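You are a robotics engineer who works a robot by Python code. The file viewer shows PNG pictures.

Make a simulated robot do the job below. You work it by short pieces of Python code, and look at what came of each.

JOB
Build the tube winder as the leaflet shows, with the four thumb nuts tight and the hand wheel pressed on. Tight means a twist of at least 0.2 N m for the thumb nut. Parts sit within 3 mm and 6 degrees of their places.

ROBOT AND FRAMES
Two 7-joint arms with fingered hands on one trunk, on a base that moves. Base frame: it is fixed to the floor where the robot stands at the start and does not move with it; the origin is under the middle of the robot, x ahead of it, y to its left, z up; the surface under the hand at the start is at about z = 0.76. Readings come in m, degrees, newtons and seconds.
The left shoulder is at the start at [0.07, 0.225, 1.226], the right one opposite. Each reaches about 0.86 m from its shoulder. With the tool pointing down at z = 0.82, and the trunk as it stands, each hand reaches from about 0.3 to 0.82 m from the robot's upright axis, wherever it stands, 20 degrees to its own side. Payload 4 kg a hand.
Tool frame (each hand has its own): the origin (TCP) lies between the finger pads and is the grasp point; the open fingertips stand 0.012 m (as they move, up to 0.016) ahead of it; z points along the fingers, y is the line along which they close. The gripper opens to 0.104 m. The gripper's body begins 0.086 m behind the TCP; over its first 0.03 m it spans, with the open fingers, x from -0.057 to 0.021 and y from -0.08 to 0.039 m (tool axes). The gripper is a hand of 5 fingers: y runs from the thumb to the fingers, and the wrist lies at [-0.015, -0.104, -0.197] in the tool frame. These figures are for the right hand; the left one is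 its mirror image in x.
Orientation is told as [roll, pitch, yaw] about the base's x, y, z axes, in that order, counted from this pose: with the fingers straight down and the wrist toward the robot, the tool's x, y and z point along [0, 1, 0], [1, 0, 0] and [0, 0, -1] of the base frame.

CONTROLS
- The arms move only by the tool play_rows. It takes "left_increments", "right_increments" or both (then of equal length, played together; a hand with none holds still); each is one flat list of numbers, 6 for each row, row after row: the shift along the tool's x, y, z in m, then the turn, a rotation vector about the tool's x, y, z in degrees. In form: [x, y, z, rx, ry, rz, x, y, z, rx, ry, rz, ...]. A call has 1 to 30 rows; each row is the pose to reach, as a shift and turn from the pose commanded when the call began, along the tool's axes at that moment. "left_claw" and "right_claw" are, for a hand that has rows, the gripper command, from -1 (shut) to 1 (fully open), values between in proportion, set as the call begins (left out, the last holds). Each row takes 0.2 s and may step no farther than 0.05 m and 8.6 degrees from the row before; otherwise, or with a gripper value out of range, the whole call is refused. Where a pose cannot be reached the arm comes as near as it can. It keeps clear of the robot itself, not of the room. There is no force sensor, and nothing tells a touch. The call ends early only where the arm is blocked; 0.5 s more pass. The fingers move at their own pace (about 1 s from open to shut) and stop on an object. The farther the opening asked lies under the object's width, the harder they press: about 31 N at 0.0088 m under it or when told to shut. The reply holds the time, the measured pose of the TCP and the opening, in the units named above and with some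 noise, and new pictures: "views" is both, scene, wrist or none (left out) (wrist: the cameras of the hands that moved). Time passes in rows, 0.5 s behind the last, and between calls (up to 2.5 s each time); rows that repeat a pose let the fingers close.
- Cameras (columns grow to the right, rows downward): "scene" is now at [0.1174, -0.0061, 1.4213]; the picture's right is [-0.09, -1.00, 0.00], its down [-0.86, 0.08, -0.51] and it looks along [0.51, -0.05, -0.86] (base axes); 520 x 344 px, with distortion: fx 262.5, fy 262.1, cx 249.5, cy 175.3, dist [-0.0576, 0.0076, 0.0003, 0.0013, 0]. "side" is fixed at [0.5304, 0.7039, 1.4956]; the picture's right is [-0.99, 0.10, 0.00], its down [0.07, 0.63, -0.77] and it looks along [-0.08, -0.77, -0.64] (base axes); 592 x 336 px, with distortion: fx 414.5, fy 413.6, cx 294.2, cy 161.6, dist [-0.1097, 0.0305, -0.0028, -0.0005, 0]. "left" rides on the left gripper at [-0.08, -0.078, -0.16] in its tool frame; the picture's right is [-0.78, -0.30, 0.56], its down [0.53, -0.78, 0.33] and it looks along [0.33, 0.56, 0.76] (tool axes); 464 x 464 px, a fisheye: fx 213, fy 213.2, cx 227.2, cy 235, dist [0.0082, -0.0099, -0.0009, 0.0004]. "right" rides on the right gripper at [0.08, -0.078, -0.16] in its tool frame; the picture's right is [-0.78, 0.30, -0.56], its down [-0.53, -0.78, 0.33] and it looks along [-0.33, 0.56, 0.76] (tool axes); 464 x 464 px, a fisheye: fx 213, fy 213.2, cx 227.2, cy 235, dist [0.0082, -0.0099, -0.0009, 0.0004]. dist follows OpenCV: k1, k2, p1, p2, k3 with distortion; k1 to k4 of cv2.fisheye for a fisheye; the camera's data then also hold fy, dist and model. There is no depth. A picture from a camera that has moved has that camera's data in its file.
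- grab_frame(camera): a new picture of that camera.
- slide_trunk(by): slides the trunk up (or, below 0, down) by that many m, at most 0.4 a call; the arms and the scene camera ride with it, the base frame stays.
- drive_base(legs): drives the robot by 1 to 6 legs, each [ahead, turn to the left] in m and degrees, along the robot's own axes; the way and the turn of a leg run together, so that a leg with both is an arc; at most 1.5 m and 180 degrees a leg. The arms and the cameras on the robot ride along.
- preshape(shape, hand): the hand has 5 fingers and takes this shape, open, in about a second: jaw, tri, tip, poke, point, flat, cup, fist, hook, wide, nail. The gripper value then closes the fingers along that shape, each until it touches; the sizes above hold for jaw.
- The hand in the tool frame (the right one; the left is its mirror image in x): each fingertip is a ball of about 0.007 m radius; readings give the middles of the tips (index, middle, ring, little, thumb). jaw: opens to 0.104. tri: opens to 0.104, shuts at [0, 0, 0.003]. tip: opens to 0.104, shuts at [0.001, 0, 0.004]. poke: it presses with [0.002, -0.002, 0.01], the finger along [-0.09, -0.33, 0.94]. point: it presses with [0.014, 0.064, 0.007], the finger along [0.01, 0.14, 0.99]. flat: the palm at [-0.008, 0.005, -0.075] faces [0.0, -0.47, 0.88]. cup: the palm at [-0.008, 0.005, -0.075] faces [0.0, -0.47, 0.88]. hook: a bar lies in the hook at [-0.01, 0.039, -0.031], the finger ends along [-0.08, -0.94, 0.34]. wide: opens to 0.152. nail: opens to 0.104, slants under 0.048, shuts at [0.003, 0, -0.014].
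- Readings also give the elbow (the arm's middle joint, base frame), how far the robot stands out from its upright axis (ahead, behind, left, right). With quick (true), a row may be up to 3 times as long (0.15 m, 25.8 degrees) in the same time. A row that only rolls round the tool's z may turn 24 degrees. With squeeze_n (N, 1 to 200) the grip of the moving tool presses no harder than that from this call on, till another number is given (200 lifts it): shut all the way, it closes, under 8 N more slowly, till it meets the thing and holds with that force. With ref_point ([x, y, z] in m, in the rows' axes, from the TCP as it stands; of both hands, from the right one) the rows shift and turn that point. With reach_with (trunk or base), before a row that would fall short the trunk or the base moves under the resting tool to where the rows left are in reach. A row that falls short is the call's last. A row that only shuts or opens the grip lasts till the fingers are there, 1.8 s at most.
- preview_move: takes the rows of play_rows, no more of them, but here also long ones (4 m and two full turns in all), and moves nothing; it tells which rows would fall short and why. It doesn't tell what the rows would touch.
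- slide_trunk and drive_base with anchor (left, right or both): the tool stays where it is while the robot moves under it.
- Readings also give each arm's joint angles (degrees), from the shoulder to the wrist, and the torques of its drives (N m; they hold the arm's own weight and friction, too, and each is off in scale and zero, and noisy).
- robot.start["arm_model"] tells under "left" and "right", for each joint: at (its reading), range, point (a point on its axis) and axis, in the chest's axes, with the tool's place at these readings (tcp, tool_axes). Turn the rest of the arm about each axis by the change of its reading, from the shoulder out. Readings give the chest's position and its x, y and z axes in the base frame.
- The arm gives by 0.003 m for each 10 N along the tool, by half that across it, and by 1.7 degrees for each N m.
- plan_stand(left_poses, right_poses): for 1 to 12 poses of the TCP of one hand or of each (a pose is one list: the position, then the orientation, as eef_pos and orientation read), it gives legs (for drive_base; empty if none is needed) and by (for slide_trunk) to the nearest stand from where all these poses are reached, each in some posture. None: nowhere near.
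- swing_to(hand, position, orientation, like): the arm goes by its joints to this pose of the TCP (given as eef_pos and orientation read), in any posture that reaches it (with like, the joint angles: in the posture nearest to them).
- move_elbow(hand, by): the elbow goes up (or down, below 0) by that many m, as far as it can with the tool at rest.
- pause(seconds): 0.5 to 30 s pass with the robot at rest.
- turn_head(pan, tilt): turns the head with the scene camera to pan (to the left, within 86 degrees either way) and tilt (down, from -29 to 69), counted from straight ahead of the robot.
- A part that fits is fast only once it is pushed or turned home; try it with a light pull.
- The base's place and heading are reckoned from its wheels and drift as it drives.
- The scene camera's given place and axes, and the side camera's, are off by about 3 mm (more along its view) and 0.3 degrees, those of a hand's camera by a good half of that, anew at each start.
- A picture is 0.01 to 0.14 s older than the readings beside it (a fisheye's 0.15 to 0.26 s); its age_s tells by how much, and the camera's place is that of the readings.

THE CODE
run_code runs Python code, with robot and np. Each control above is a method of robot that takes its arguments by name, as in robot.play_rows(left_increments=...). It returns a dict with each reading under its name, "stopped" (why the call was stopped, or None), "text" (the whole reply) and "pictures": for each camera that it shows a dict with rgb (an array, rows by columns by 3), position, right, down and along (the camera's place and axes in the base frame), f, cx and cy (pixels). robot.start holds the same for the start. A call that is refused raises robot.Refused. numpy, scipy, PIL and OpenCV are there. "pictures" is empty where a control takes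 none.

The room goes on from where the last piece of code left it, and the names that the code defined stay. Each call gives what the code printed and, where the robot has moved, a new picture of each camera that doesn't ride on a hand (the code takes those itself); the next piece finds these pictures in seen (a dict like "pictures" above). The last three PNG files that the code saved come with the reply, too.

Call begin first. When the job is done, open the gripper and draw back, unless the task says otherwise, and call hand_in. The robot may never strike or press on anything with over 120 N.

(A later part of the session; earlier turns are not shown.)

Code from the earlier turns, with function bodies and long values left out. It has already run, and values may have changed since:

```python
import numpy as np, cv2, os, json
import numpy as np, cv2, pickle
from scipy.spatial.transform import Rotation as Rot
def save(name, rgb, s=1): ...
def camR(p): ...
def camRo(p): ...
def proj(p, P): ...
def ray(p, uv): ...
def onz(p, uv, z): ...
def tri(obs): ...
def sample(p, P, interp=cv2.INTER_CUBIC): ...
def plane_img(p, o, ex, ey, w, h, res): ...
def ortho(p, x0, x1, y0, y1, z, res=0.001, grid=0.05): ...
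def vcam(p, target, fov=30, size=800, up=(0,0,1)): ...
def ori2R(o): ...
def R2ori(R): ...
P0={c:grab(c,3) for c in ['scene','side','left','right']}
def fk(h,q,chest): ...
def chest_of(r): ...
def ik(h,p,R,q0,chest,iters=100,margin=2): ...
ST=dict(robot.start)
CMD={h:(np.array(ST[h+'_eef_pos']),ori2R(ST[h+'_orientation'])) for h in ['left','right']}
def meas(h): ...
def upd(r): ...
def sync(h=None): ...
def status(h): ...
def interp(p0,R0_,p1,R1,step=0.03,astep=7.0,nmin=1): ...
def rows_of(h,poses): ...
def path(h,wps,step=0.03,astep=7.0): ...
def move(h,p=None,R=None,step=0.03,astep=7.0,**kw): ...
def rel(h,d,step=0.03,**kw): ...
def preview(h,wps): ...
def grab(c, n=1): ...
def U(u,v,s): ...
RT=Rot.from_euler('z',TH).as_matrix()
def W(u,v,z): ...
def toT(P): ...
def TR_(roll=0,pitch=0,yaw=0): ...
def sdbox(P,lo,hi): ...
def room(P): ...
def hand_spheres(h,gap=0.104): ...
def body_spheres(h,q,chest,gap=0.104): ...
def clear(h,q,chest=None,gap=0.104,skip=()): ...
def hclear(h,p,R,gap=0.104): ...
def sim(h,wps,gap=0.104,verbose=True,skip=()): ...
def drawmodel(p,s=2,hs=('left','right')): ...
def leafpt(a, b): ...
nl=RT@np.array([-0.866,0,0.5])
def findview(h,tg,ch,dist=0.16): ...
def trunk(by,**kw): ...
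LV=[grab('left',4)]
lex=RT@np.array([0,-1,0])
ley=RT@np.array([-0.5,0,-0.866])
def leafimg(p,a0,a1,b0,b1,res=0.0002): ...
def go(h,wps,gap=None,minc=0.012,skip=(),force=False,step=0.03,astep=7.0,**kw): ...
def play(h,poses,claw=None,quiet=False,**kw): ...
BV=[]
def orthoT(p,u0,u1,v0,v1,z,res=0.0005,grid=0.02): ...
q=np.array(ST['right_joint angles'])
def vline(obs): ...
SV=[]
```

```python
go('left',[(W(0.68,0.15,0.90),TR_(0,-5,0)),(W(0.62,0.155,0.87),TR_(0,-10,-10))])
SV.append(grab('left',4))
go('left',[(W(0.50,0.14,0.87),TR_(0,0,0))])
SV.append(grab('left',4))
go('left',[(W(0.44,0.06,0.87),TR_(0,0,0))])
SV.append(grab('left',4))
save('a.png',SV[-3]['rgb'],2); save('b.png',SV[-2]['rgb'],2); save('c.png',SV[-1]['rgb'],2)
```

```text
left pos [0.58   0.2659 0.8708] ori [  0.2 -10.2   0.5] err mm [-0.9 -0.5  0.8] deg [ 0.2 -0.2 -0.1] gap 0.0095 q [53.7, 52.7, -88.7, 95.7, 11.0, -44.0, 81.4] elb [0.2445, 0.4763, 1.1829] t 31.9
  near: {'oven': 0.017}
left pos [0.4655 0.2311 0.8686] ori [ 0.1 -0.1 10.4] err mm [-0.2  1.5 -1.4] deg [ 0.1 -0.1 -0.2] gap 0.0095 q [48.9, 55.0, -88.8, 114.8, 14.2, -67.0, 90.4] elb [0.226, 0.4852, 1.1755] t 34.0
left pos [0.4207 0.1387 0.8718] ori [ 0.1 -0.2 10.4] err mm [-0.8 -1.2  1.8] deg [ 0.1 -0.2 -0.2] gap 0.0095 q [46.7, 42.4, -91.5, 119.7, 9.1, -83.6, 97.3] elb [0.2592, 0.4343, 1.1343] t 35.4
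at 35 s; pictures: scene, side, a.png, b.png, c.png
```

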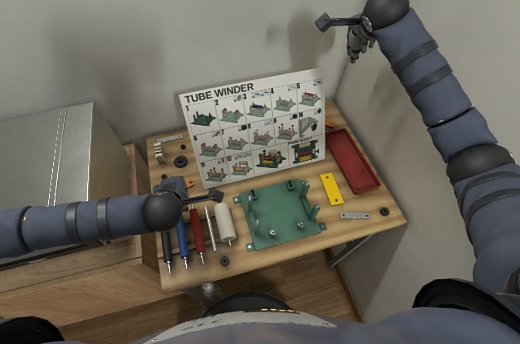

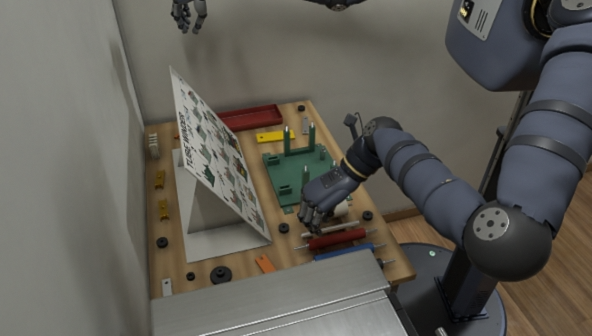

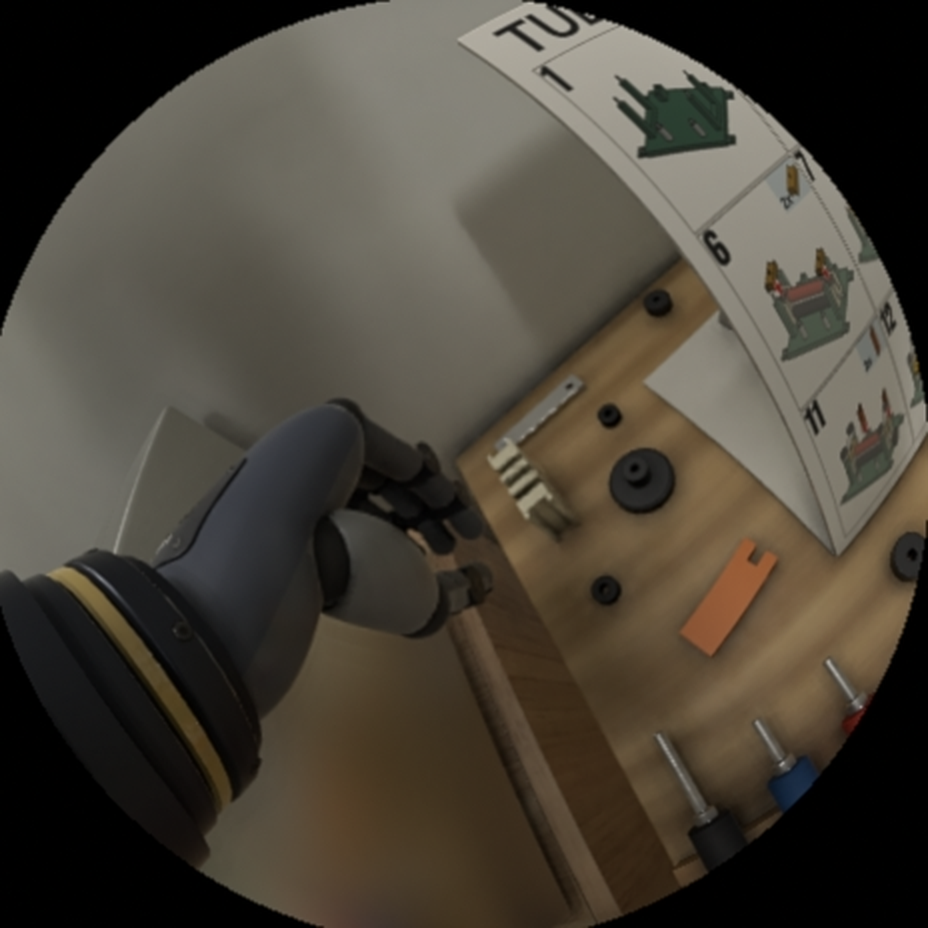

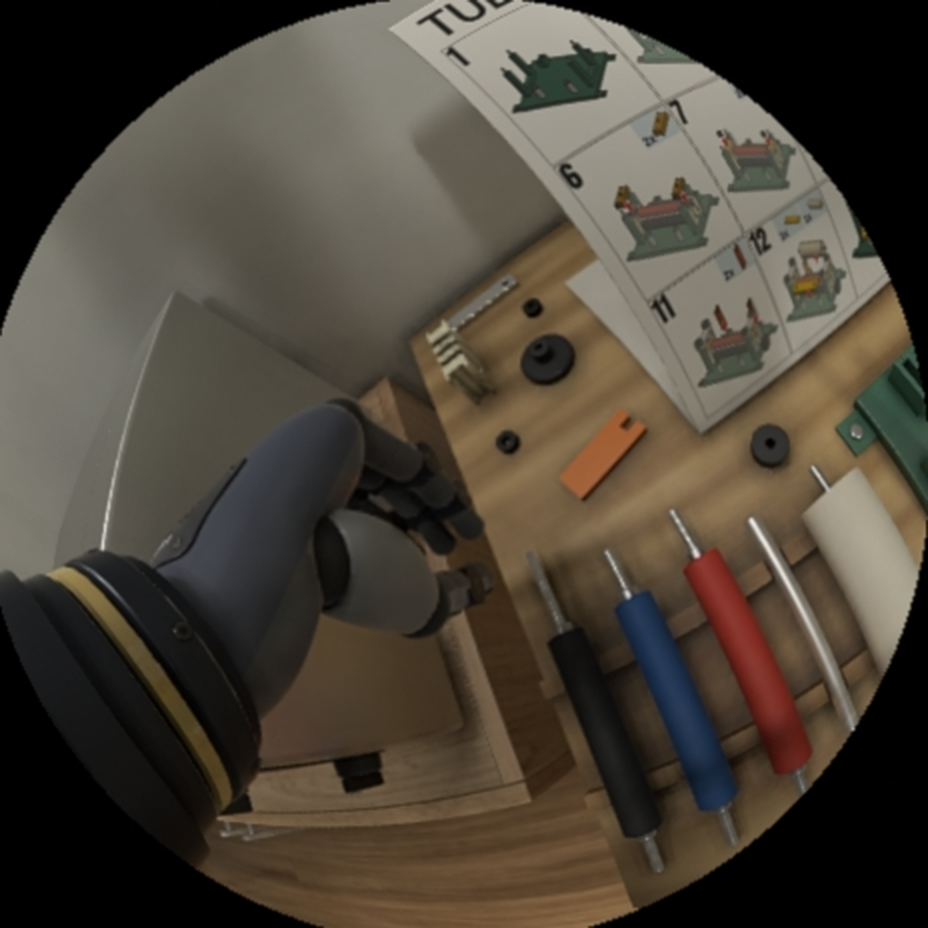

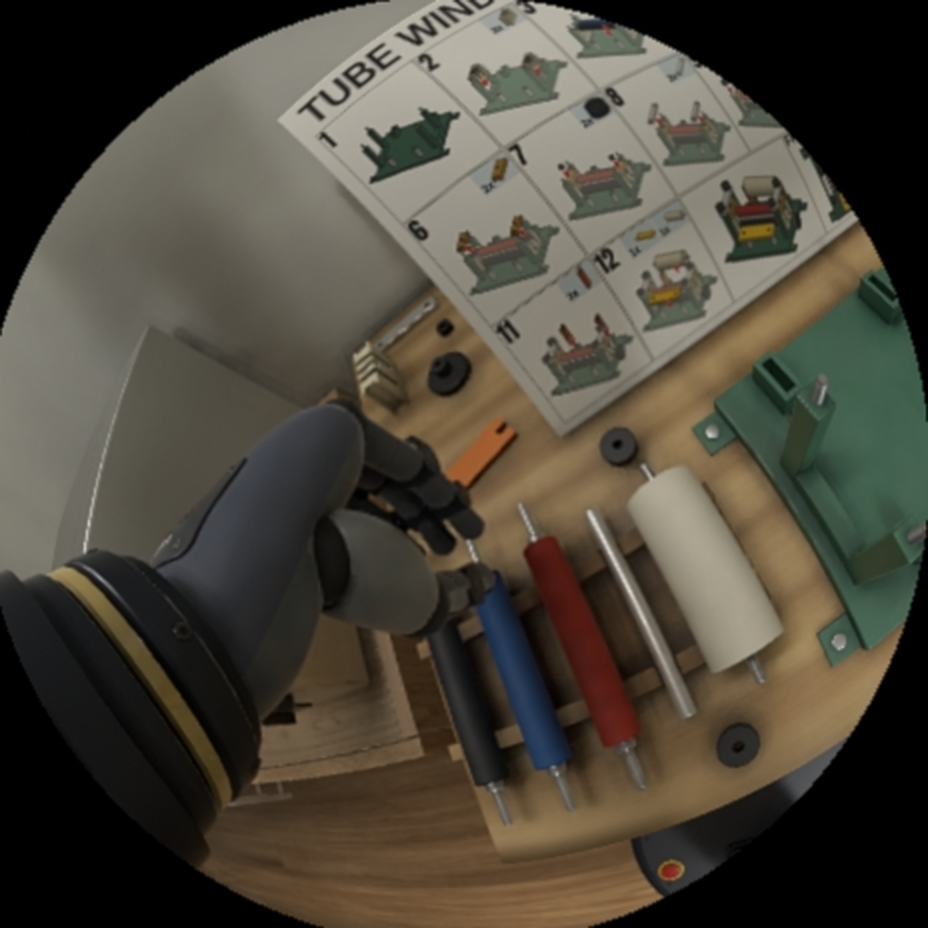

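```python
JV=[]
go('left',[(W(0.44,0.03,0.91),TR_(0,0,0)),(W(0.42,-0.06,0.90),TR_(0,0,0))])
JV.append(grab('left',4))
go('left',[(W(0.43,-0.15,0.90),TR_(0,0,-15))])
JV.append(grab('left',4))
go('left',[(W(0.38,-0.25,0.90),TR_(-10,-5,-30))])
JV.append(grab('left',4))
save('a.png',JV[-3]['rgb'],2.5); save('b.png',JV[-2]['rgb'],2.5); save('c.png',JV[-1]['rgb'],2.5)
```

```text
left pos [0.4233 0.0197 0.8994] ori [ 0.1 -0.1 10.4] err mm [-0.6  1.4 -0.6] deg [ 0.1 -0.1 -0.2] gap 0.0095 q [48.8, 21.2, -89.9, 112.8, 12.2, -97.9, 98.4] elb [0.3066, 0.3269, 1.1031] t 37.2
  near: {'jig': 0.036}
left pos [ 0.4487 -0.0669  0.902 ] ori [-0.2  0.1 -4.2] err mm [-1.6  1.4  2. ] deg [-0.2  0.1  0.2] gap 0.0095 q [52.8, 10.5, -90.3, 100.6, 15.9, -87.4, 86.9] elb [0.3339, 0.2671, 1.1148] t 38.5
  near: {'jig': 0.03}
left pos [ 0.4175 -0.1754  0.9015] ori [-10.   -4.8 -19.5] err mm [-2.   0.4  1.5] deg [ 0.1  0.2 -0.1] gap 0.0095 q [51.3, 2.8, -93.5, 95.4, 11.1, -71.1, 85.0] elb [0.3232, 0.2206, 1.1042] t 39.9
  near: {'jig': 0.03}
at 40 s; pictures: scene, side, a.png, b.png, c.png
```

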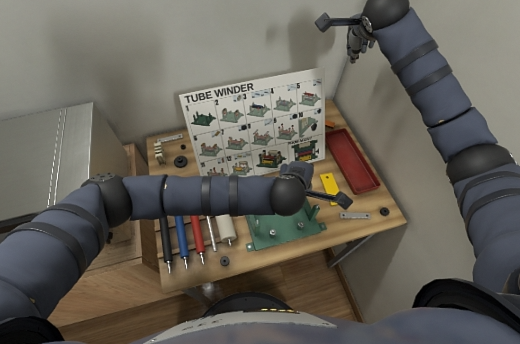

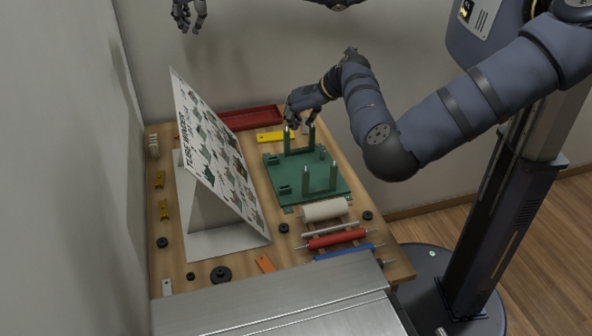

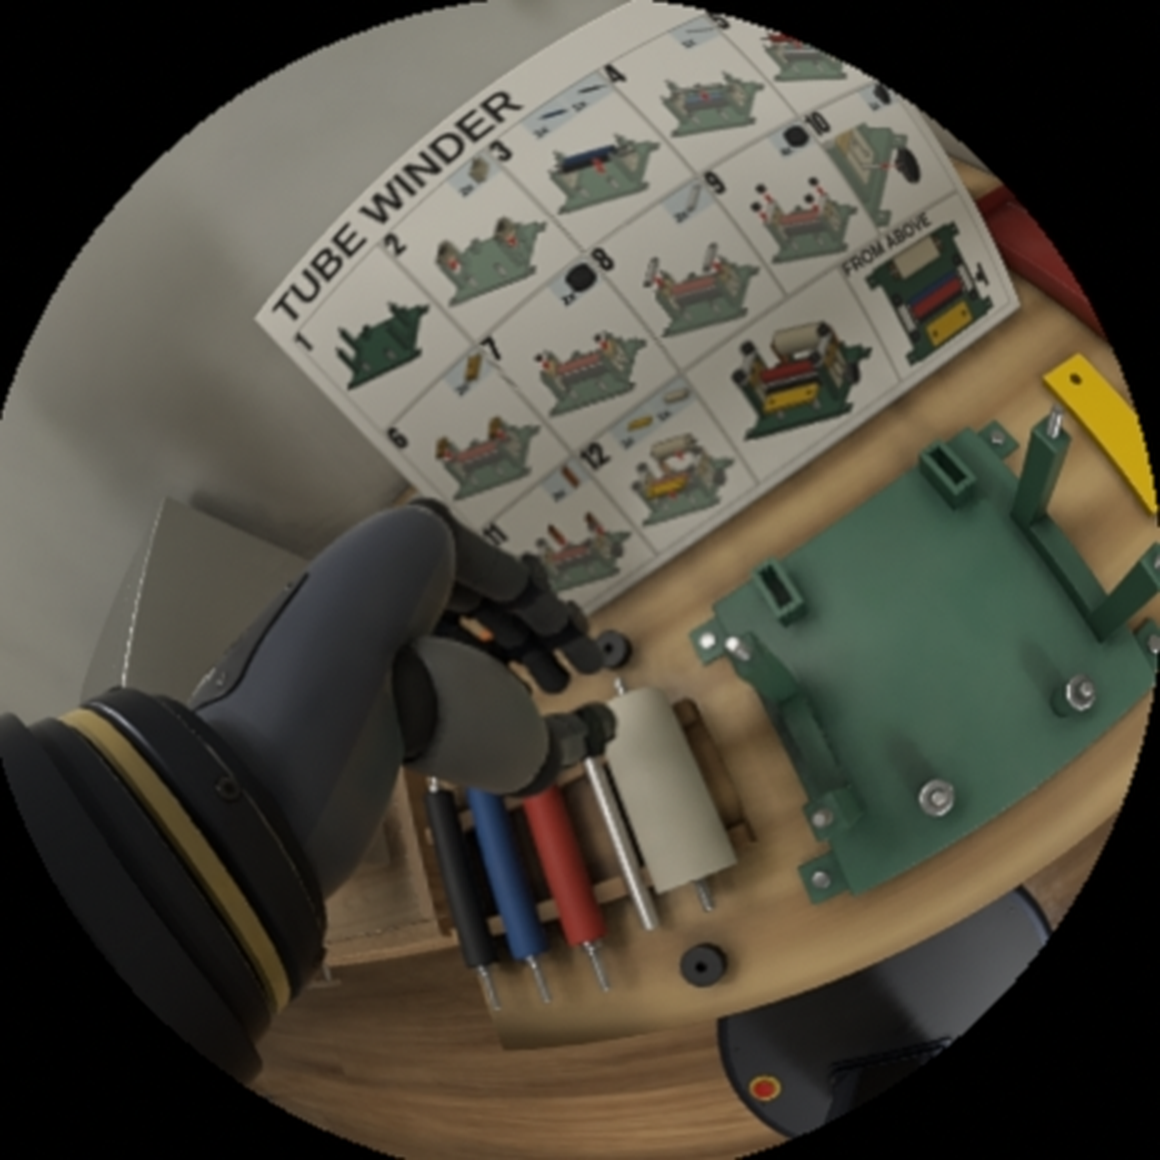

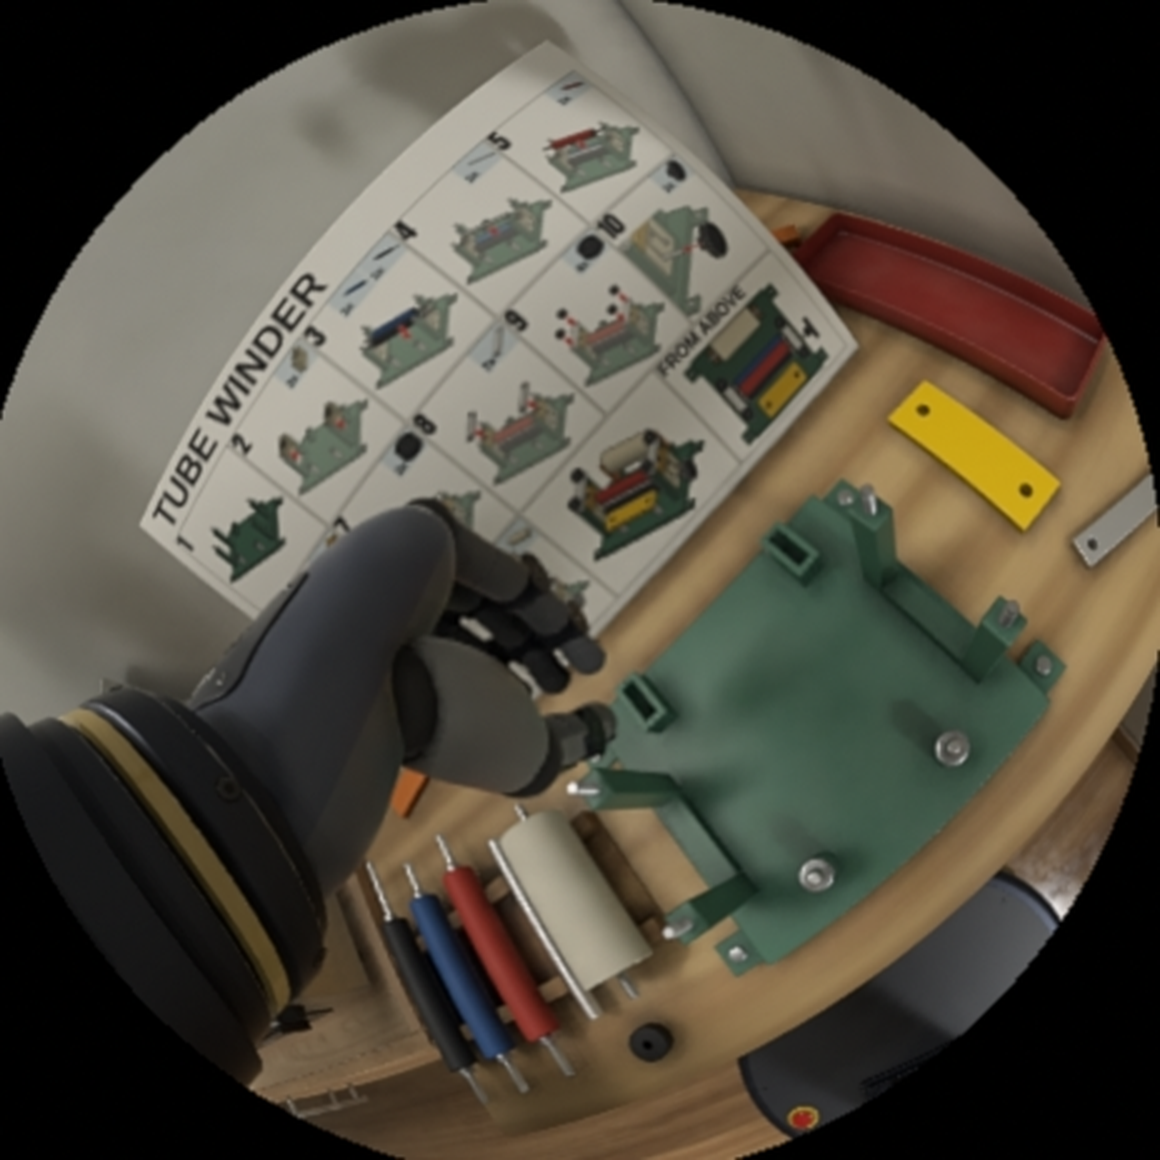

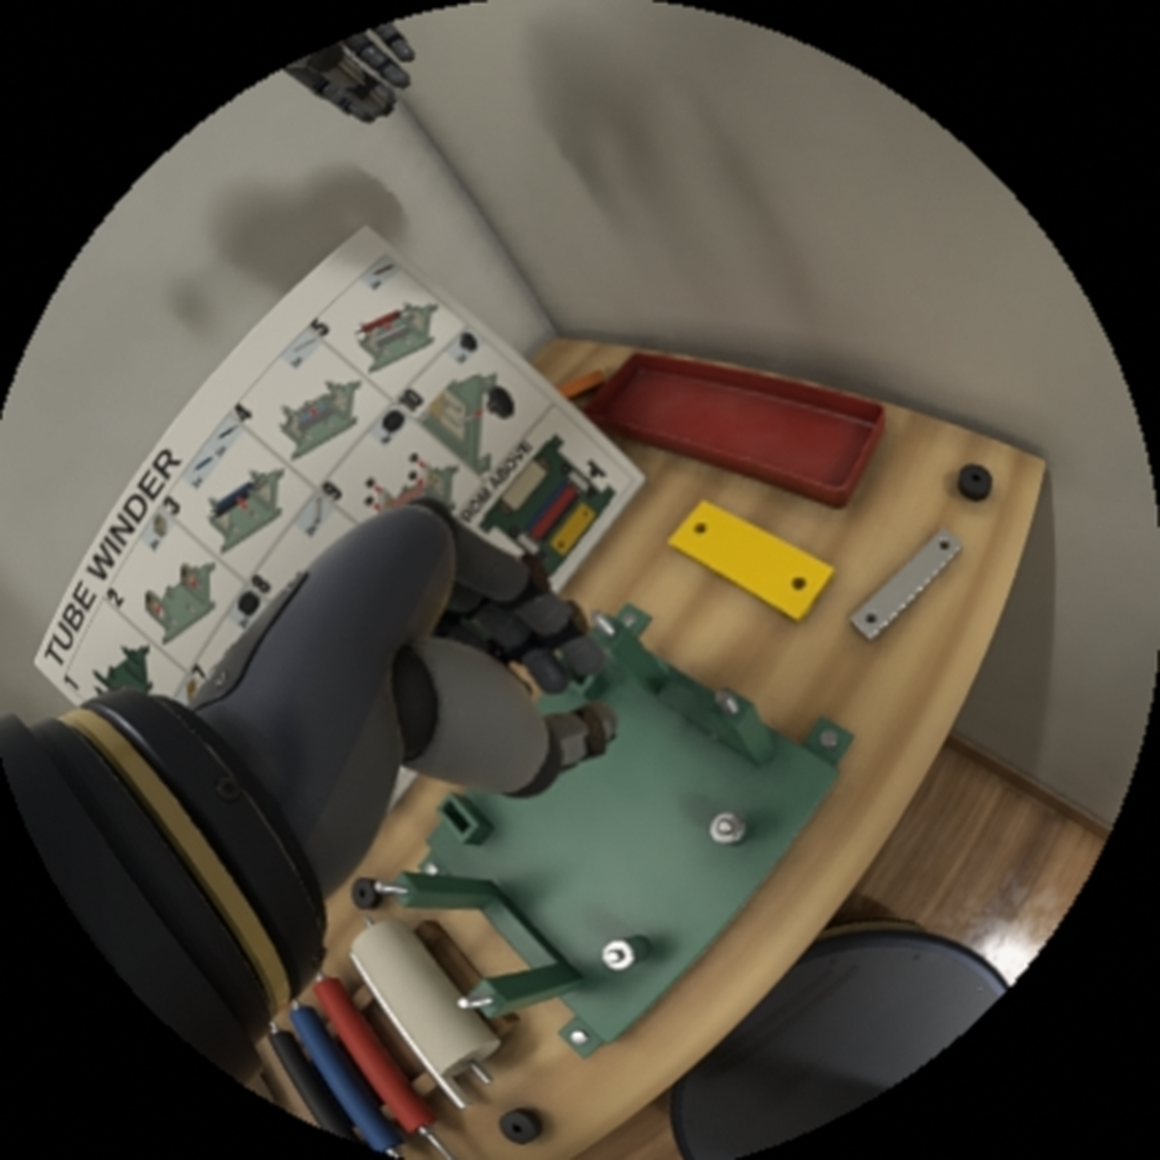

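```python
F={'studLB':[(731,641),(572,790),(376,886)],'studLF':[(820,819),(671,934),(463,1003)],'studRB':[(1059,410),(866,490),(597,619)],'studRF':[None,(1014,606),(722,696)],
'pinL':[(934,798),(815,879),(614,957)],'pinR':[(1087,689),(955,748),(724,826)],'scLB':[(707,640),None,(431,868)],'scLF':[(821,879),(738,954),(579,1036)],'scRB':[(997,439),(845,497),(630,622)],'scRF':[None,(1043,664),(828,739)],
'sockL':[(779,587),(642,699),(459,815)],'sockR':[(948,467),(791,547),None],'nutF':[(702,966),(648,1044),(518,1127)],'yh1':[(1076,379),(923,410),(700,528)],'yh2':[None,(1026,490),(798,583)],'bh1':[None,(1092,545),(871,619)]}
FP={}
for k,v in F.items():
    X,res=tri([(p,U(*uv,2.5)) for p,uv in zip(JV,v) if uv]); FP[k]=toT(X); print(k,np.round(toT(X)*1000,1),np.round(res*1000,1))
save('a.png',np.hstack([orthoT(JV[0],0.28,0.49,-0.34,-0.07,0.77,0.0004),orthoT(JV[1],0.28,0.49,-0.34,-0.07,0.77,0.0004)]))
v=[vcam(p,W(0.37,vv,0.81),fov=32,size=520)['rgb'] for p,vv in [(JV[0],-0.285),(JV[1],-0.285),(JV[2],-0.285),(SV[3],-0.12),(JV[1],-0.12),(JV[2],-0.12)]]
save('b.png',np.vstack([np.hstack(v[:3]),np.hstack(v[3:])])*1.3)
```

```text
studLB [ 411.8 -111.2  875.6] [0.7 1.5 1.1]
studLF [ 340.2 -111.4  873.3] [0.3 1.  0.8]
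studRB [ 413.1 -278.7  870.9] [0.9 1.5 0.7]
studRF [ 341.4 -279.   872.8] [0.5 0.5]
pinL [ 322.8 -151.8  805.4] [0.4 1.1 0.9]
pinR [ 322.7 -237.1  810.9] [0.4 0.9 1.1]
scLB [467.1 -82.1 762.4] [0.9 0.9]
scLF [311.  -83.2 764.2] [0.4 0.8 1.2]
scRB [ 466.5 -306.7  763.2] [1.  1.2 0.3]
scRF [ 312.3 -308.3  763.6] [0.3 0.3]
sockL [ 459.2 -136.   789.5] [1.  1.3 1.5]
sockR [ 459.2 -255.   790. ] [0.6 0.6]
nutF [289.2  -5.  770.8] [0. 1. 1.]
yh1 [ 462.4 -389.   767.5] [1.5 1.1 1.2]
yh2 [ 379.2 -383.   766.5] [0.6 0.6]
bh1 [ 326.8 -384.2  763.7] [0.5 0.5]
at 40 s; pictures: a.png, b.png
```

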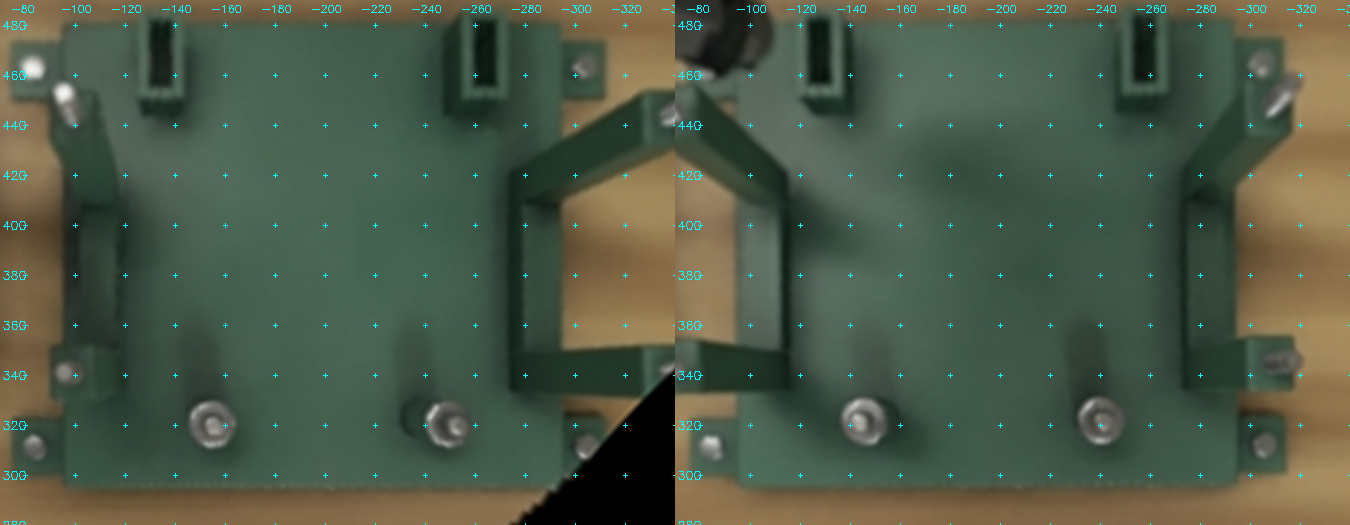

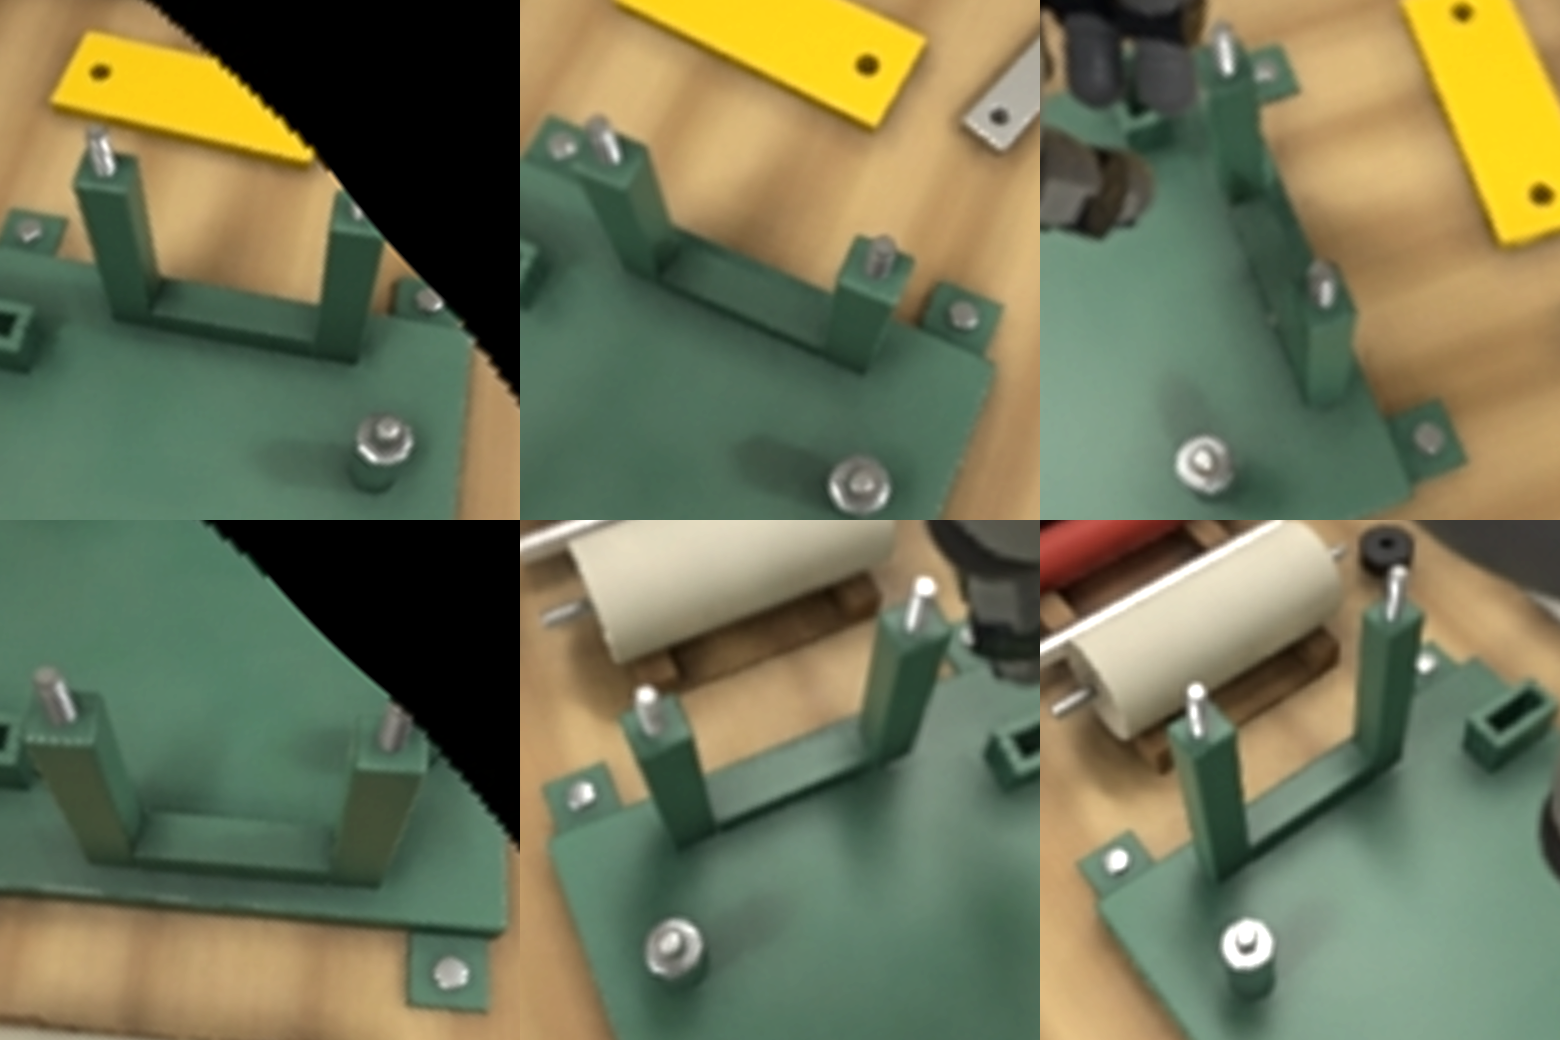

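```python
import time
print(os.cpu_count())
lib4 = r'''
from scipy.optimize import least_squares
import scipy.sparse as sps
def gray(p):
    if 'g' not in p: p['g']=cv2.cvtColor(np.asarray(p['rgb']).astype(np.uint8),cv2.COLOR_RGB2GRAY).astype(np.float32)
    return p['g']
def gplane(p,o,ex,ey,n,res):
    k=(np.arange(n)-(n-1)/2)*res
    P=o+k[None,:,None]*ex+k[:,None,None]*ey
    uv=proj(p,P).astype(np.float32)
    ok=True
    if p['model']=='fisheye': ok=(np.hypot(uv[...,0]-231.5,uv[...,1]-231.5).max()<226)
    else: ok=uv.min()>2 and uv[...,0].max()<p['rgb'].shape[1]-3 and uv[...,1].max()<p['rgb'].shape[0]-3
    return cv2.remap(gray(p),uv[...,0],uv[...,1],cv2.INTER_CUBIC),ok,uv
def ncc(big,t):
    m=cv2.matchTemplate(big,t,cv2.TM_CCOEFF_NORMED); _,mx,_,(i,j)=cv2.minMaxLoc(m)
    if i<1 or j<1 or i>m.shape[1]-2 or j>m.shape[0]-2: return None,mx
    gx=(m[j,i+1]-m[j,i-1])/2; gy=(m[j+1,i]-m[j-1,i])/2
    H=np.array([[m[j,i+1]+m[j,i-1]-2*m[j,i],(m[j+1,i+1]-m[j+1,i-1]-m[j-1,i+1]+m[j-1,i-1])/4],[0,m[j+1,i]+m[j-1,i]-2*m[j,i]]]); H[1,0]=H[0,1]
    if np.linalg.det(H)<=1e-9: return None,mx
    d=-np.linalg.solve(H,[gx,gy])
    return np.array([i,j])+d-(np.array(m.shape[::-1])-1)/2,mx
def pxres(p,X,ex,ey):
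    a=proj(p,np.array([X,X+ex*0.001,X+ey*0.001])); J=np.array([a[1]-a[0],a[2]-a[0]])
    return 1/max(np.linalg.svd(J)[1][-1],1e-6)  # mm per px, worst way
def withpose(p,pos,Rrows):
    q=dict(p); q['position']=np.array(pos); q['right'],q['down'],q['along']=Rrows; return q
def delta(p,x):
    return withpose(p,np.asarray(p['position'])+x[:3],camRo(p)@Rot.from_rotvec(x[3:6]).as_matrix().T)
'''
open('lib4.py','w').write(lib4); exec(lib4)
IM=[]
for p in LV+BV+SV+JV:
    p['hand']='left' if ((p['position']-p['tool'][0])@p['tool'][1])[0]<0 else 'right'; IM.append(p)
for h in ['left','right']:
    p=P0[h]; p['hand']=h; p['tool']=(np.array(robot.start[h+'_eef_pos']),ori2R(robot.start[h+'_orientation'])); IM.append(p)
# corner candidates on the leaflet
ref=cv2.cvtColor(plane_img(JV[0],leafpt(0,0),lex,ley,0.42,0.297,0.001),cv2.COLOR_RGB2GRAY)
ref2=cv2.cvtColor(plane_img(P0['right'],leafpt(0,0),lex,ley,0.42,0.297,0.001),cv2.COLOR_RGB2GRAY)
mask=np.zeros_like(ref2); mask[14:-16,16:-16]=255
cs=cv2.goodFeaturesToTrack(cv2.GaussianBlur(ref2,(0,0),1.0),160,0.02,13,mask=mask,blockSize=11)[:,0]
print(len(cs))
OBS=[]; PTS=[]; TPL=[]
t0=time.time()
for a,b in cs:
    X=leafpt(a/1000,b/1000); cand=[]
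    for i,p in enumerate(IM):
        if (p['position']-X)@nl<0.03: continue
        big,ok,uv=gplane(p,X,lex,ley,81,0.0005)
        _,ok,_=gplane(p,X,lex,ley,9,0.003)
        r=pxres(p,X,lex,ley)
        if ok and r<3.0: cand.append((r,i,big))
    cand.sort(key=lambda c:c[0]); best=None
    for r0,i0,b0 in cand[:3]:
        t=b0[18:-18,18:-18]; obs=[(i0,proj(IM[i0],X))]
        if t.std()<8: continue
        for r,i,big in cand:
            if i==i0: continue
            s=np.sqrt(max(r*r-r0*r0,0))*1.2+0.01
            d,mx=ncc(big,cv2.GaussianBlur(b0,(0,0),s)[18:-18,18:-18])
            if d is not None and mx>0.88: obs.append((i,proj(IM[i],X+0.0005*(d[0]*lex+d[1]*ley))))
        if best is None or len(obs)>len(best[0])+1: best=(obs,b0,r0)
    if best and len(best[0])>=3:
        for i,uv in best[0]: OBS.append((i,len(PTS),uv))
        PTS.append(X); TPL.append((best[1],best[2]))
print(len(PTS),len(OBS),np.bincount([o[0] for o in OBS]),time.time()-t0)
```

```text
2
160
160 1007 [ 76  72  83  46  42   5   4   0   0   0   3  45  84 145 117  87  40 158] 3.193646192550659
at 40 s; pictures: none, as the robot has not moved
```

```python
HE={}
for h in ['left','right']:
    Rs=[camRo(p)@p['tool'][1] for p in IM if p['hand']==h]; 
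    HE[h]=[np.mean([(p['position']-p['tool'][0])@p['tool'][1] for p in IM if p['hand']==h],0), Rot.from_matrix(Rs).mean().as_matrix()]
    print(h,HE[h])
def cmdcam(p,he=None):
    t,R=p['tool']; o,C=(he or HE)[p['hand']]; return withpose(p,t+R@o,C@R.T)
oi=np.array([o[0] for o in OBS]); oj=np.array([o[1] for o in OBS]); ouv=np.array([o[2] for o in OBS]); 
def BA(base,sp,sr,useHE=True):
    nI=len(IM); nP=len(PTS)
    def cams(x):
        out=[]
        for i,p in enumerate(base):
            k=0 if p['hand']=='left' else 6; R=p['tool'][1]; he=x[k:k+6]
            q=delta(p,np.r_[R@he[:3],R@he[3:]]); out.append(delta(q,x[12+6*i:18+6*i]))
        return out
    def pts(x):
        pl=x[12+6*nI:15+6*nI]; ab=x[15+6*nI:].reshape(-1,2); X0=np.array(PTS); c=leafpt(0.21,0.15)
        return X0+ab[:,:1]*lex+ab[:,1:]*ley+(pl[0]+pl[1]*((X0-c)@lex)+pl[2]*((X0-c)@ley))[:,None]*nl
    def f(x):
        cs=cams(x); X=pts(x); r=np.zeros((len(OBS),2))
        for i,c in enumerate(cs):
            m=oi==i
            if m.any(): r[m]=proj(c,X[oj[m]])-ouv[m]
        d=x[12:12+6*nI].reshape(-1,6)
        return np.r_[r.ravel()/0.2,(d/np.array([sp]*3+[sr]*3)).ravel(),x[:12]/np.tile([0.002]*3+[0.004]*3,2)]
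    n=15+6*nI+2*nP; x=np.zeros(n)
    for it in range(5):
        r=f(x); J=np.zeros((len(r),n))
        for k in range(15+6*nI):
            xx=x.copy(); xx[k]+=1e-6; J[:,k]=(f(xx)-r)/1e-6
        for a in range(2):
            xx=x.copy(); xx[15+6*nI+a::2]+=1e-6; d=(f(xx)-r)/1e-6
            for c in range(2): J[2*np.arange(len(OBS))+c,15+6*nI+2*oj+a]=d[c:2*len(OBS):2]
        w=np.ones(len(r)); 
        if it>0: w[:2*len(OBS)]=1/np.sqrt(1+(r[:2*len(OBS)]/2)**2)
        A=J*w[:,None]; x=x-np.linalg.solve(A.T@A+1e-3*np.eye(n),A.T@(r*w))
    r=f(x); print('median px',np.median(np.abs(r[:2*len(OBS)]))*0.2,'HE',np.round(x[:12]*1000,2),'plane',x[12+6*nI:15+6*nI])
    d=x[12:12+6*nI].reshape(-1,6); cnt=np.bincount(oi,minlength=nI)
    for i in range(nI):
        if cnt[i]>30: print(i,IM[i]['hand'],cnt[i],np.round(d[i,:3]*1000,1),np.round(np.degrees(d[i,3:]),2))
    print('rms',np.sqrt((d[cnt>30]**2).mean(0))*1000)
    return x,cams(x),pts(x)
xa,ca,Xa=BA(IM,0.001,0.002)
xb,cb,Xb=BA([cmdcam(p) for p in IM],0.001,0.002)
```

```text
left [array([-0.0802, -0.0792, -0.1608]), array([[-0.7747, -0.2973,  0.558 ],
       [ 0.5371, -0.7751,  0.3328],
       [ 0.3336,  0.5575,  0.7602]])]
right [array([ 0.0794, -0.0785, -0.1594]), array([[-0.7765,  0.2953, -0.5566],
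       [-0.5345, -0.7765,  0.3337],
       [-0.3337,  0.5567,  0.7608]])]
median px 0.03821838080071416 HE [-1.59  2.32  2.15  7.2   3.37  0.38 -0.12 -2.05 -1.78  1.91  0.61  0.55] plane [ 0.0012 -0.0117  0.004 ]
0 left 76 [ 0.6 -2.5 -3.1] [0.14 0.02 0.06]
1 left 72 [0.8 1.8 3.5] [-0.24  0.53  0.02]
2 right 83 [-1.6 -1.3  1.7] [ 0.08  0.26 -0.04]
3 right 46 [1.4 3.8 1.9] [-0.16  0.08  0.03]
4 right 42 [ 1.4 -1.6  0.3] [ 0.21 -0.38  0.03]
11 left 45 [-2.1  0.6  0.8] [-0.02 -0.05  0.03]
12 left 84 [-0.7 -0.6  0.1] [-0.02 -0.09 -0.01]
13 left 145 [-0.7 -1.1 -0. ] [-0.03 -0.17  0.05]
14 left 117 [-0.3 -2.  -1.1] [ 0.07 -0.02 -0.19]
15 left 87 [-0.5  1.  -1.2] [-0.05  0.06 -0.  ]
16 left 40 [ 0.7  0.5 -0.4] [-0.06 -0.05  0.03]
17 right 158 [-0.6  0.7 -1.2] [ 0.03 -0.09 -0.13]
rms [1.0869 1.719  1.6707 2.0505 3.7531 1.2754]
median px 0.037779959544067765 HE [-2.03  2.18  1.92  5.78  2.54 -1.95 -0.29 -1.79 -2.56  0.74  1.29 -1.39] plane [ 0.0011 -0.0132  0.0036]
0 left 76 [ 1.1 -2.  -2.1] [ 0.1  -0.    0.12]
1 left 72 [0.1 1.1 1.7] [-0.09  0.49 -0.01]
2 right 83 [-2.   0.2  2.7] [-0.03  0.21 -0.07]
3 right 46 [0.9 2.6 0.5] [-0.11  0.1  -0.03]
4 right 42 [ 2.4 -2.2 -0.1] [ 0.29 -0.5   0.03]
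11 left 45 [-1.4  1.  -0.2] [-0.   -0.04 -0.04]
12 left 84 [-0.4 -1.4  0.9] [-0.02 -0.15 -0.11]
13 left 145 [-1.7  0.  -1.5] [ 0.06 -0.1  -0.11]
14 left 117 [ 0.3 -0.2 -0.3] [-0.11  0.03  0.16]
15 left 87 [-1.   0.4 -0.3] [ 0.    0.05 -0.02]
16 left 40 [ 0.9  0.  -0.2] [-0.06 -0.02  0.05]
17 right 158 [-0.2  0.  -0.7] [-0.06 -0.04 -0.02]
rms [1.2545 1.2891 1.2499 1.8941 3.8559 1.3764]
at 40 s; pictures: none, as the robot has not moved
```

```python
def leafobs(p,Xs=None,thr=0.88):
    out=[]
    for j,X in enumerate(PTS):
        if (p['position']-X)@nl<0.03: continue
        _,ok,_=gplane(p,X,lex,ley,9,0.003)
        if not ok: continue
        r=pxres(p,X,lex,ley)
        if r>3.0: continue
        big,_,_=gplane(p,X,lex,ley,81,0.0005); b0,r0=TPL[j]
        if r>r0: b0=cv2.GaussianBlur(b0,(0,0),np.sqrt(r*r-r0*r0)*1.2+0.01)
        else: big=cv2.GaussianBlur(big,(0,0),np.sqrt(r0*r0-r*r)*1.2+0.01)
        d,mx=ncc(big,b0[18:-18,18:-18])
        if d is not None and mx>thr: out.append((j,proj(p,X+0.0005*(d[0]*lex+d[1]*ley))))
    return out
def pnp(p,X,sr=1.0):
    ob=leafobs(p); j=[o[0] for o in ob]; uv=np.array([o[1] for o in ob])
    s=least_squares(lambda x:np.r_[((proj(delta(p,x),X[j])-uv)/0.1).ravel(),x[3:]/sr],np.zeros(6),loss='soft_l1',x_scale=1e-3)
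    return delta(p,s.x),len(ob)
r=go('left',[(W(0.42,-0.10,0.92),TR_(0,0,-10))])
for k in range(5):
    p=grab('left',1); p['hand']='left'; q,n=pnp(p,Xb); c=cmdcam(p)
    print(ST['time'],n,'vis-cmd',np.round((q['position']-c['position'])*1000,2),np.round(np.degrees(Rot.from_matrix(camRo(q).T@camRo(c)).as_rotvec()),2),'read-cmd',np.round((p['position']-c['position'])*1000,2),'tcp err',np.round((meas('left')[0]-CMD['left'][0])*1000,2))
    upd(robot.pause(seconds=0.5 if k<3 else 3))
```

```text
left pos [ 0.4309 -0.0206  0.9204] ori [-0.1 -0.1  0.4] err mm [-0.3  0.4  0.4] deg [-0.1 -0.1 -0.2] gap 0.0095 q [51.9, 17.4, -88.9, 111.2, 15.1, -94.1, 90.4] elb [0.3267, 0.3038, 1.1128] t 41.6
41.6 139 vis-cmd [ 1.99 -2.39 -1.95] [-0.44  0.26 -0.1 ] read-cmd [-0.66  1.17 -0.09] tcp err [-0.33  0.43  0.4 ]
42.1 139 vis-cmd [ 1.73 -1.45 -2.73] [-0.01  0.11 -0.01] read-cmd [-0.56  0.67 -0.39] tcp err [-0.13  0.23  0.2 ]
42.6 139 vis-cmd [ 1.78 -1.48 -2.83] [-0.    0.08 -0.02] read-cmd [0.44 0.27 0.41] tcp err [-0.13  0.03  0.3 ]
43.1 139 vis-cmd [ 1.74 -1.47 -2.76] [-0.02  0.08 -0.03] read-cmd [0.44 0.17 0.41] tcp err [-0.13 -0.07  0.3 ]
46.1 139 vis-cmd [ 1.75 -1.37 -2.78] [-0.02  0.08 -0.03] read-cmd [0.44 0.17 0.41] tcp err [-0.13 -0.07  0.2 ]
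at 49 s; pictures: scene, side
```

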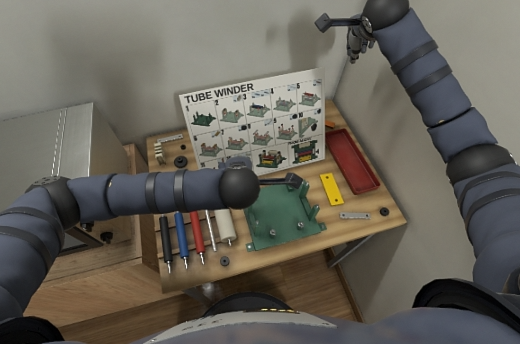

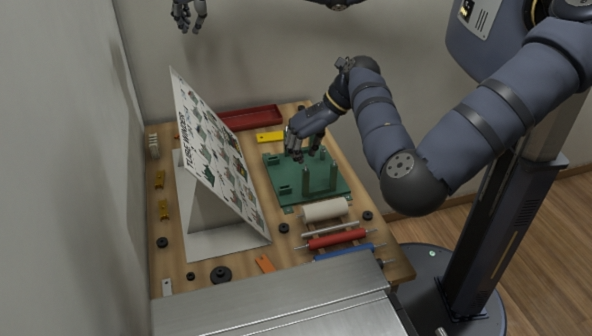

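```python
def look(c,n=3,wait=1.0):
    if wait: upd(robot.pause(seconds=wait))
    p=grab(c,n); p['hand']=c; p['t']=ST['time']
    if c in CMD: p['read']=meas(c); p['q']=list(ST[c+'_joint angles'])
    return p
CV=[look('left',3,0)]
for pos,o in [((0.47,-0.14,0.91),(0,-15,-10)),((0.40,-0.20,0.915),(-15,-20,-25)),((0.36,-0.08,0.915),(10,-30,0)),((0.40,0.02,0.88),(20,-10,0)),((0.46,0.03,0.90),(15,5,20)),((0.47,-0.05,0.90),(0,0,-45)),((0.42,-0.10,0.90),(0,0,-70)),((0.44,0.07,0.87),(-10,-10,-50)),((0.50,0.08,0.88),(0,-10,-20)),((0.44,0.05,1.0),(0,-20,0))]:
    try:
        go('left',[(W(*pos),TR_(*o))],quiet=True); CV.append(look('left')); status('left')
    except RuntimeError as e: print('skip',pos)
save('a.png',np.vstack([np.hstack([p['rgb'] for p in CV[i:i+4]]+[np.zeros((464,464,3),np.uint8)]*(4-len(CV[i:i+4]))) for i in range(0,len(CV),4)]))
```

```text
left pos [ 0.4865 -0.0525  0.9105] ori [ -0.1 -14.9   0.5] err mm [-1.2 -1.3  0.5] deg [-0.1  0.1 -0.1] gap 0.0095 q [52.3, 11.4, -94.4, 100.1, -0.5, -89.0, 94.7] elb [0.3264, 0.2705, 1.1115] t 51.2
left pos [ 0.4288 -0.1233  0.9135] ori [-14.6 -20.  -14.8] err mm [-1.2 -0.3 -1.5] deg [ 0.4 -0.1 -0.3] gap 0.0095 q [50.1, 14.4, -100.1, 106.5, -11.8, -69.5, 100.5] elb [0.3156, 0.2847, 1.0994] t 54.0
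left pos [ 0.3674 -0.0116  0.9134] ori [  9.9 -30.3  10.2] err mm [-1.2  0.8 -1.6] deg [-0.  -0.3 -0.5] gap 0.0095 q [23.8, 6.9, -91.4, 106.0, -45.2, -114.8, 82.4] elb [0.2029, 0.2448, 1.0092] t 57.6
left pos [0.3876 0.0944 0.8806] ori [19.9 -9.9 10.2] err mm [-1.9  1.2  0.6] deg [-0.1  0.1 -0.4] gap 0.0095 q [8.0, 14.2, -60.2, 113.4, -37.7, -103.0, 55.8] elb [0.1266, 0.2894, 0.9875] t 59.8
left pos [0.4463 0.1141 0.8999] ori [15.3  4.9 30.3] err mm [-0.3 -0.  -0.1] deg [ 0.3  0.1 -0.3] gap 0.0095 q [15.9, 4.3, -39.8, 104.5, -23.5, -112.3, 53.3] elb [0.1737, 0.2352, 0.9973] t 61.9
left pos [0.4691 0.0376 0.9011] ori [  0.2   0.1 -34.4] err mm [-2.1  0.3  1.1] deg [ 0.2 -0.  -0. ] gap 0.0095 q [19.7, 21.2, -43.5, 109.6, 20.6, -72.0, 15.2] elb [0.191, 0.3322, 1.0179] t 65.3
left pos [ 0.4292 -0.0206  0.9007] ori [  0.1   0.  -59.3] err mm [-2.   0.4  0.7] deg [ 0.1 -0.1  0.1] gap 0.0095 q [24.6, 20.2, -51.4, 107.9, 34.4, -69.0, -2.6] elb [0.2137, 0.3217, 1.0282] t 67.6
NOT MOVED: clearance {'oven': 0.011} ik err 2.7687876577850817e-05 [  3.  47. -33. 113.  53. -39.  -5.]
skip (0.44, 0.07, 0.87)
left pos [0.4771 0.1724 0.8804] ori [ -0.1 -10.1  -9.7] err mm [0.3 1.8 0.4] deg [-0.1 -0.1 -0.3] gap 0.0095 q [0.0, 29.8, -26.7, 116.0, 5.0, -58.2, 30.0] elb [0.09, 0.3785, 1.0199] t 71.1
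left pos [0.4234 0.13   1.0006] ori [  0.1 -20.2  10.6] err mm [ 0.1 -0.1  0.6] deg [ 0.1 -0.2  0. ] gap 0.0095 q [-5.3, 12.2, -34.5, 137.3, -32.8, -83.7, 39.6] elb [0.0544, 0.2854, 0.9849] t 73.7
at 74 s; pictures: scene, side, a.png
```

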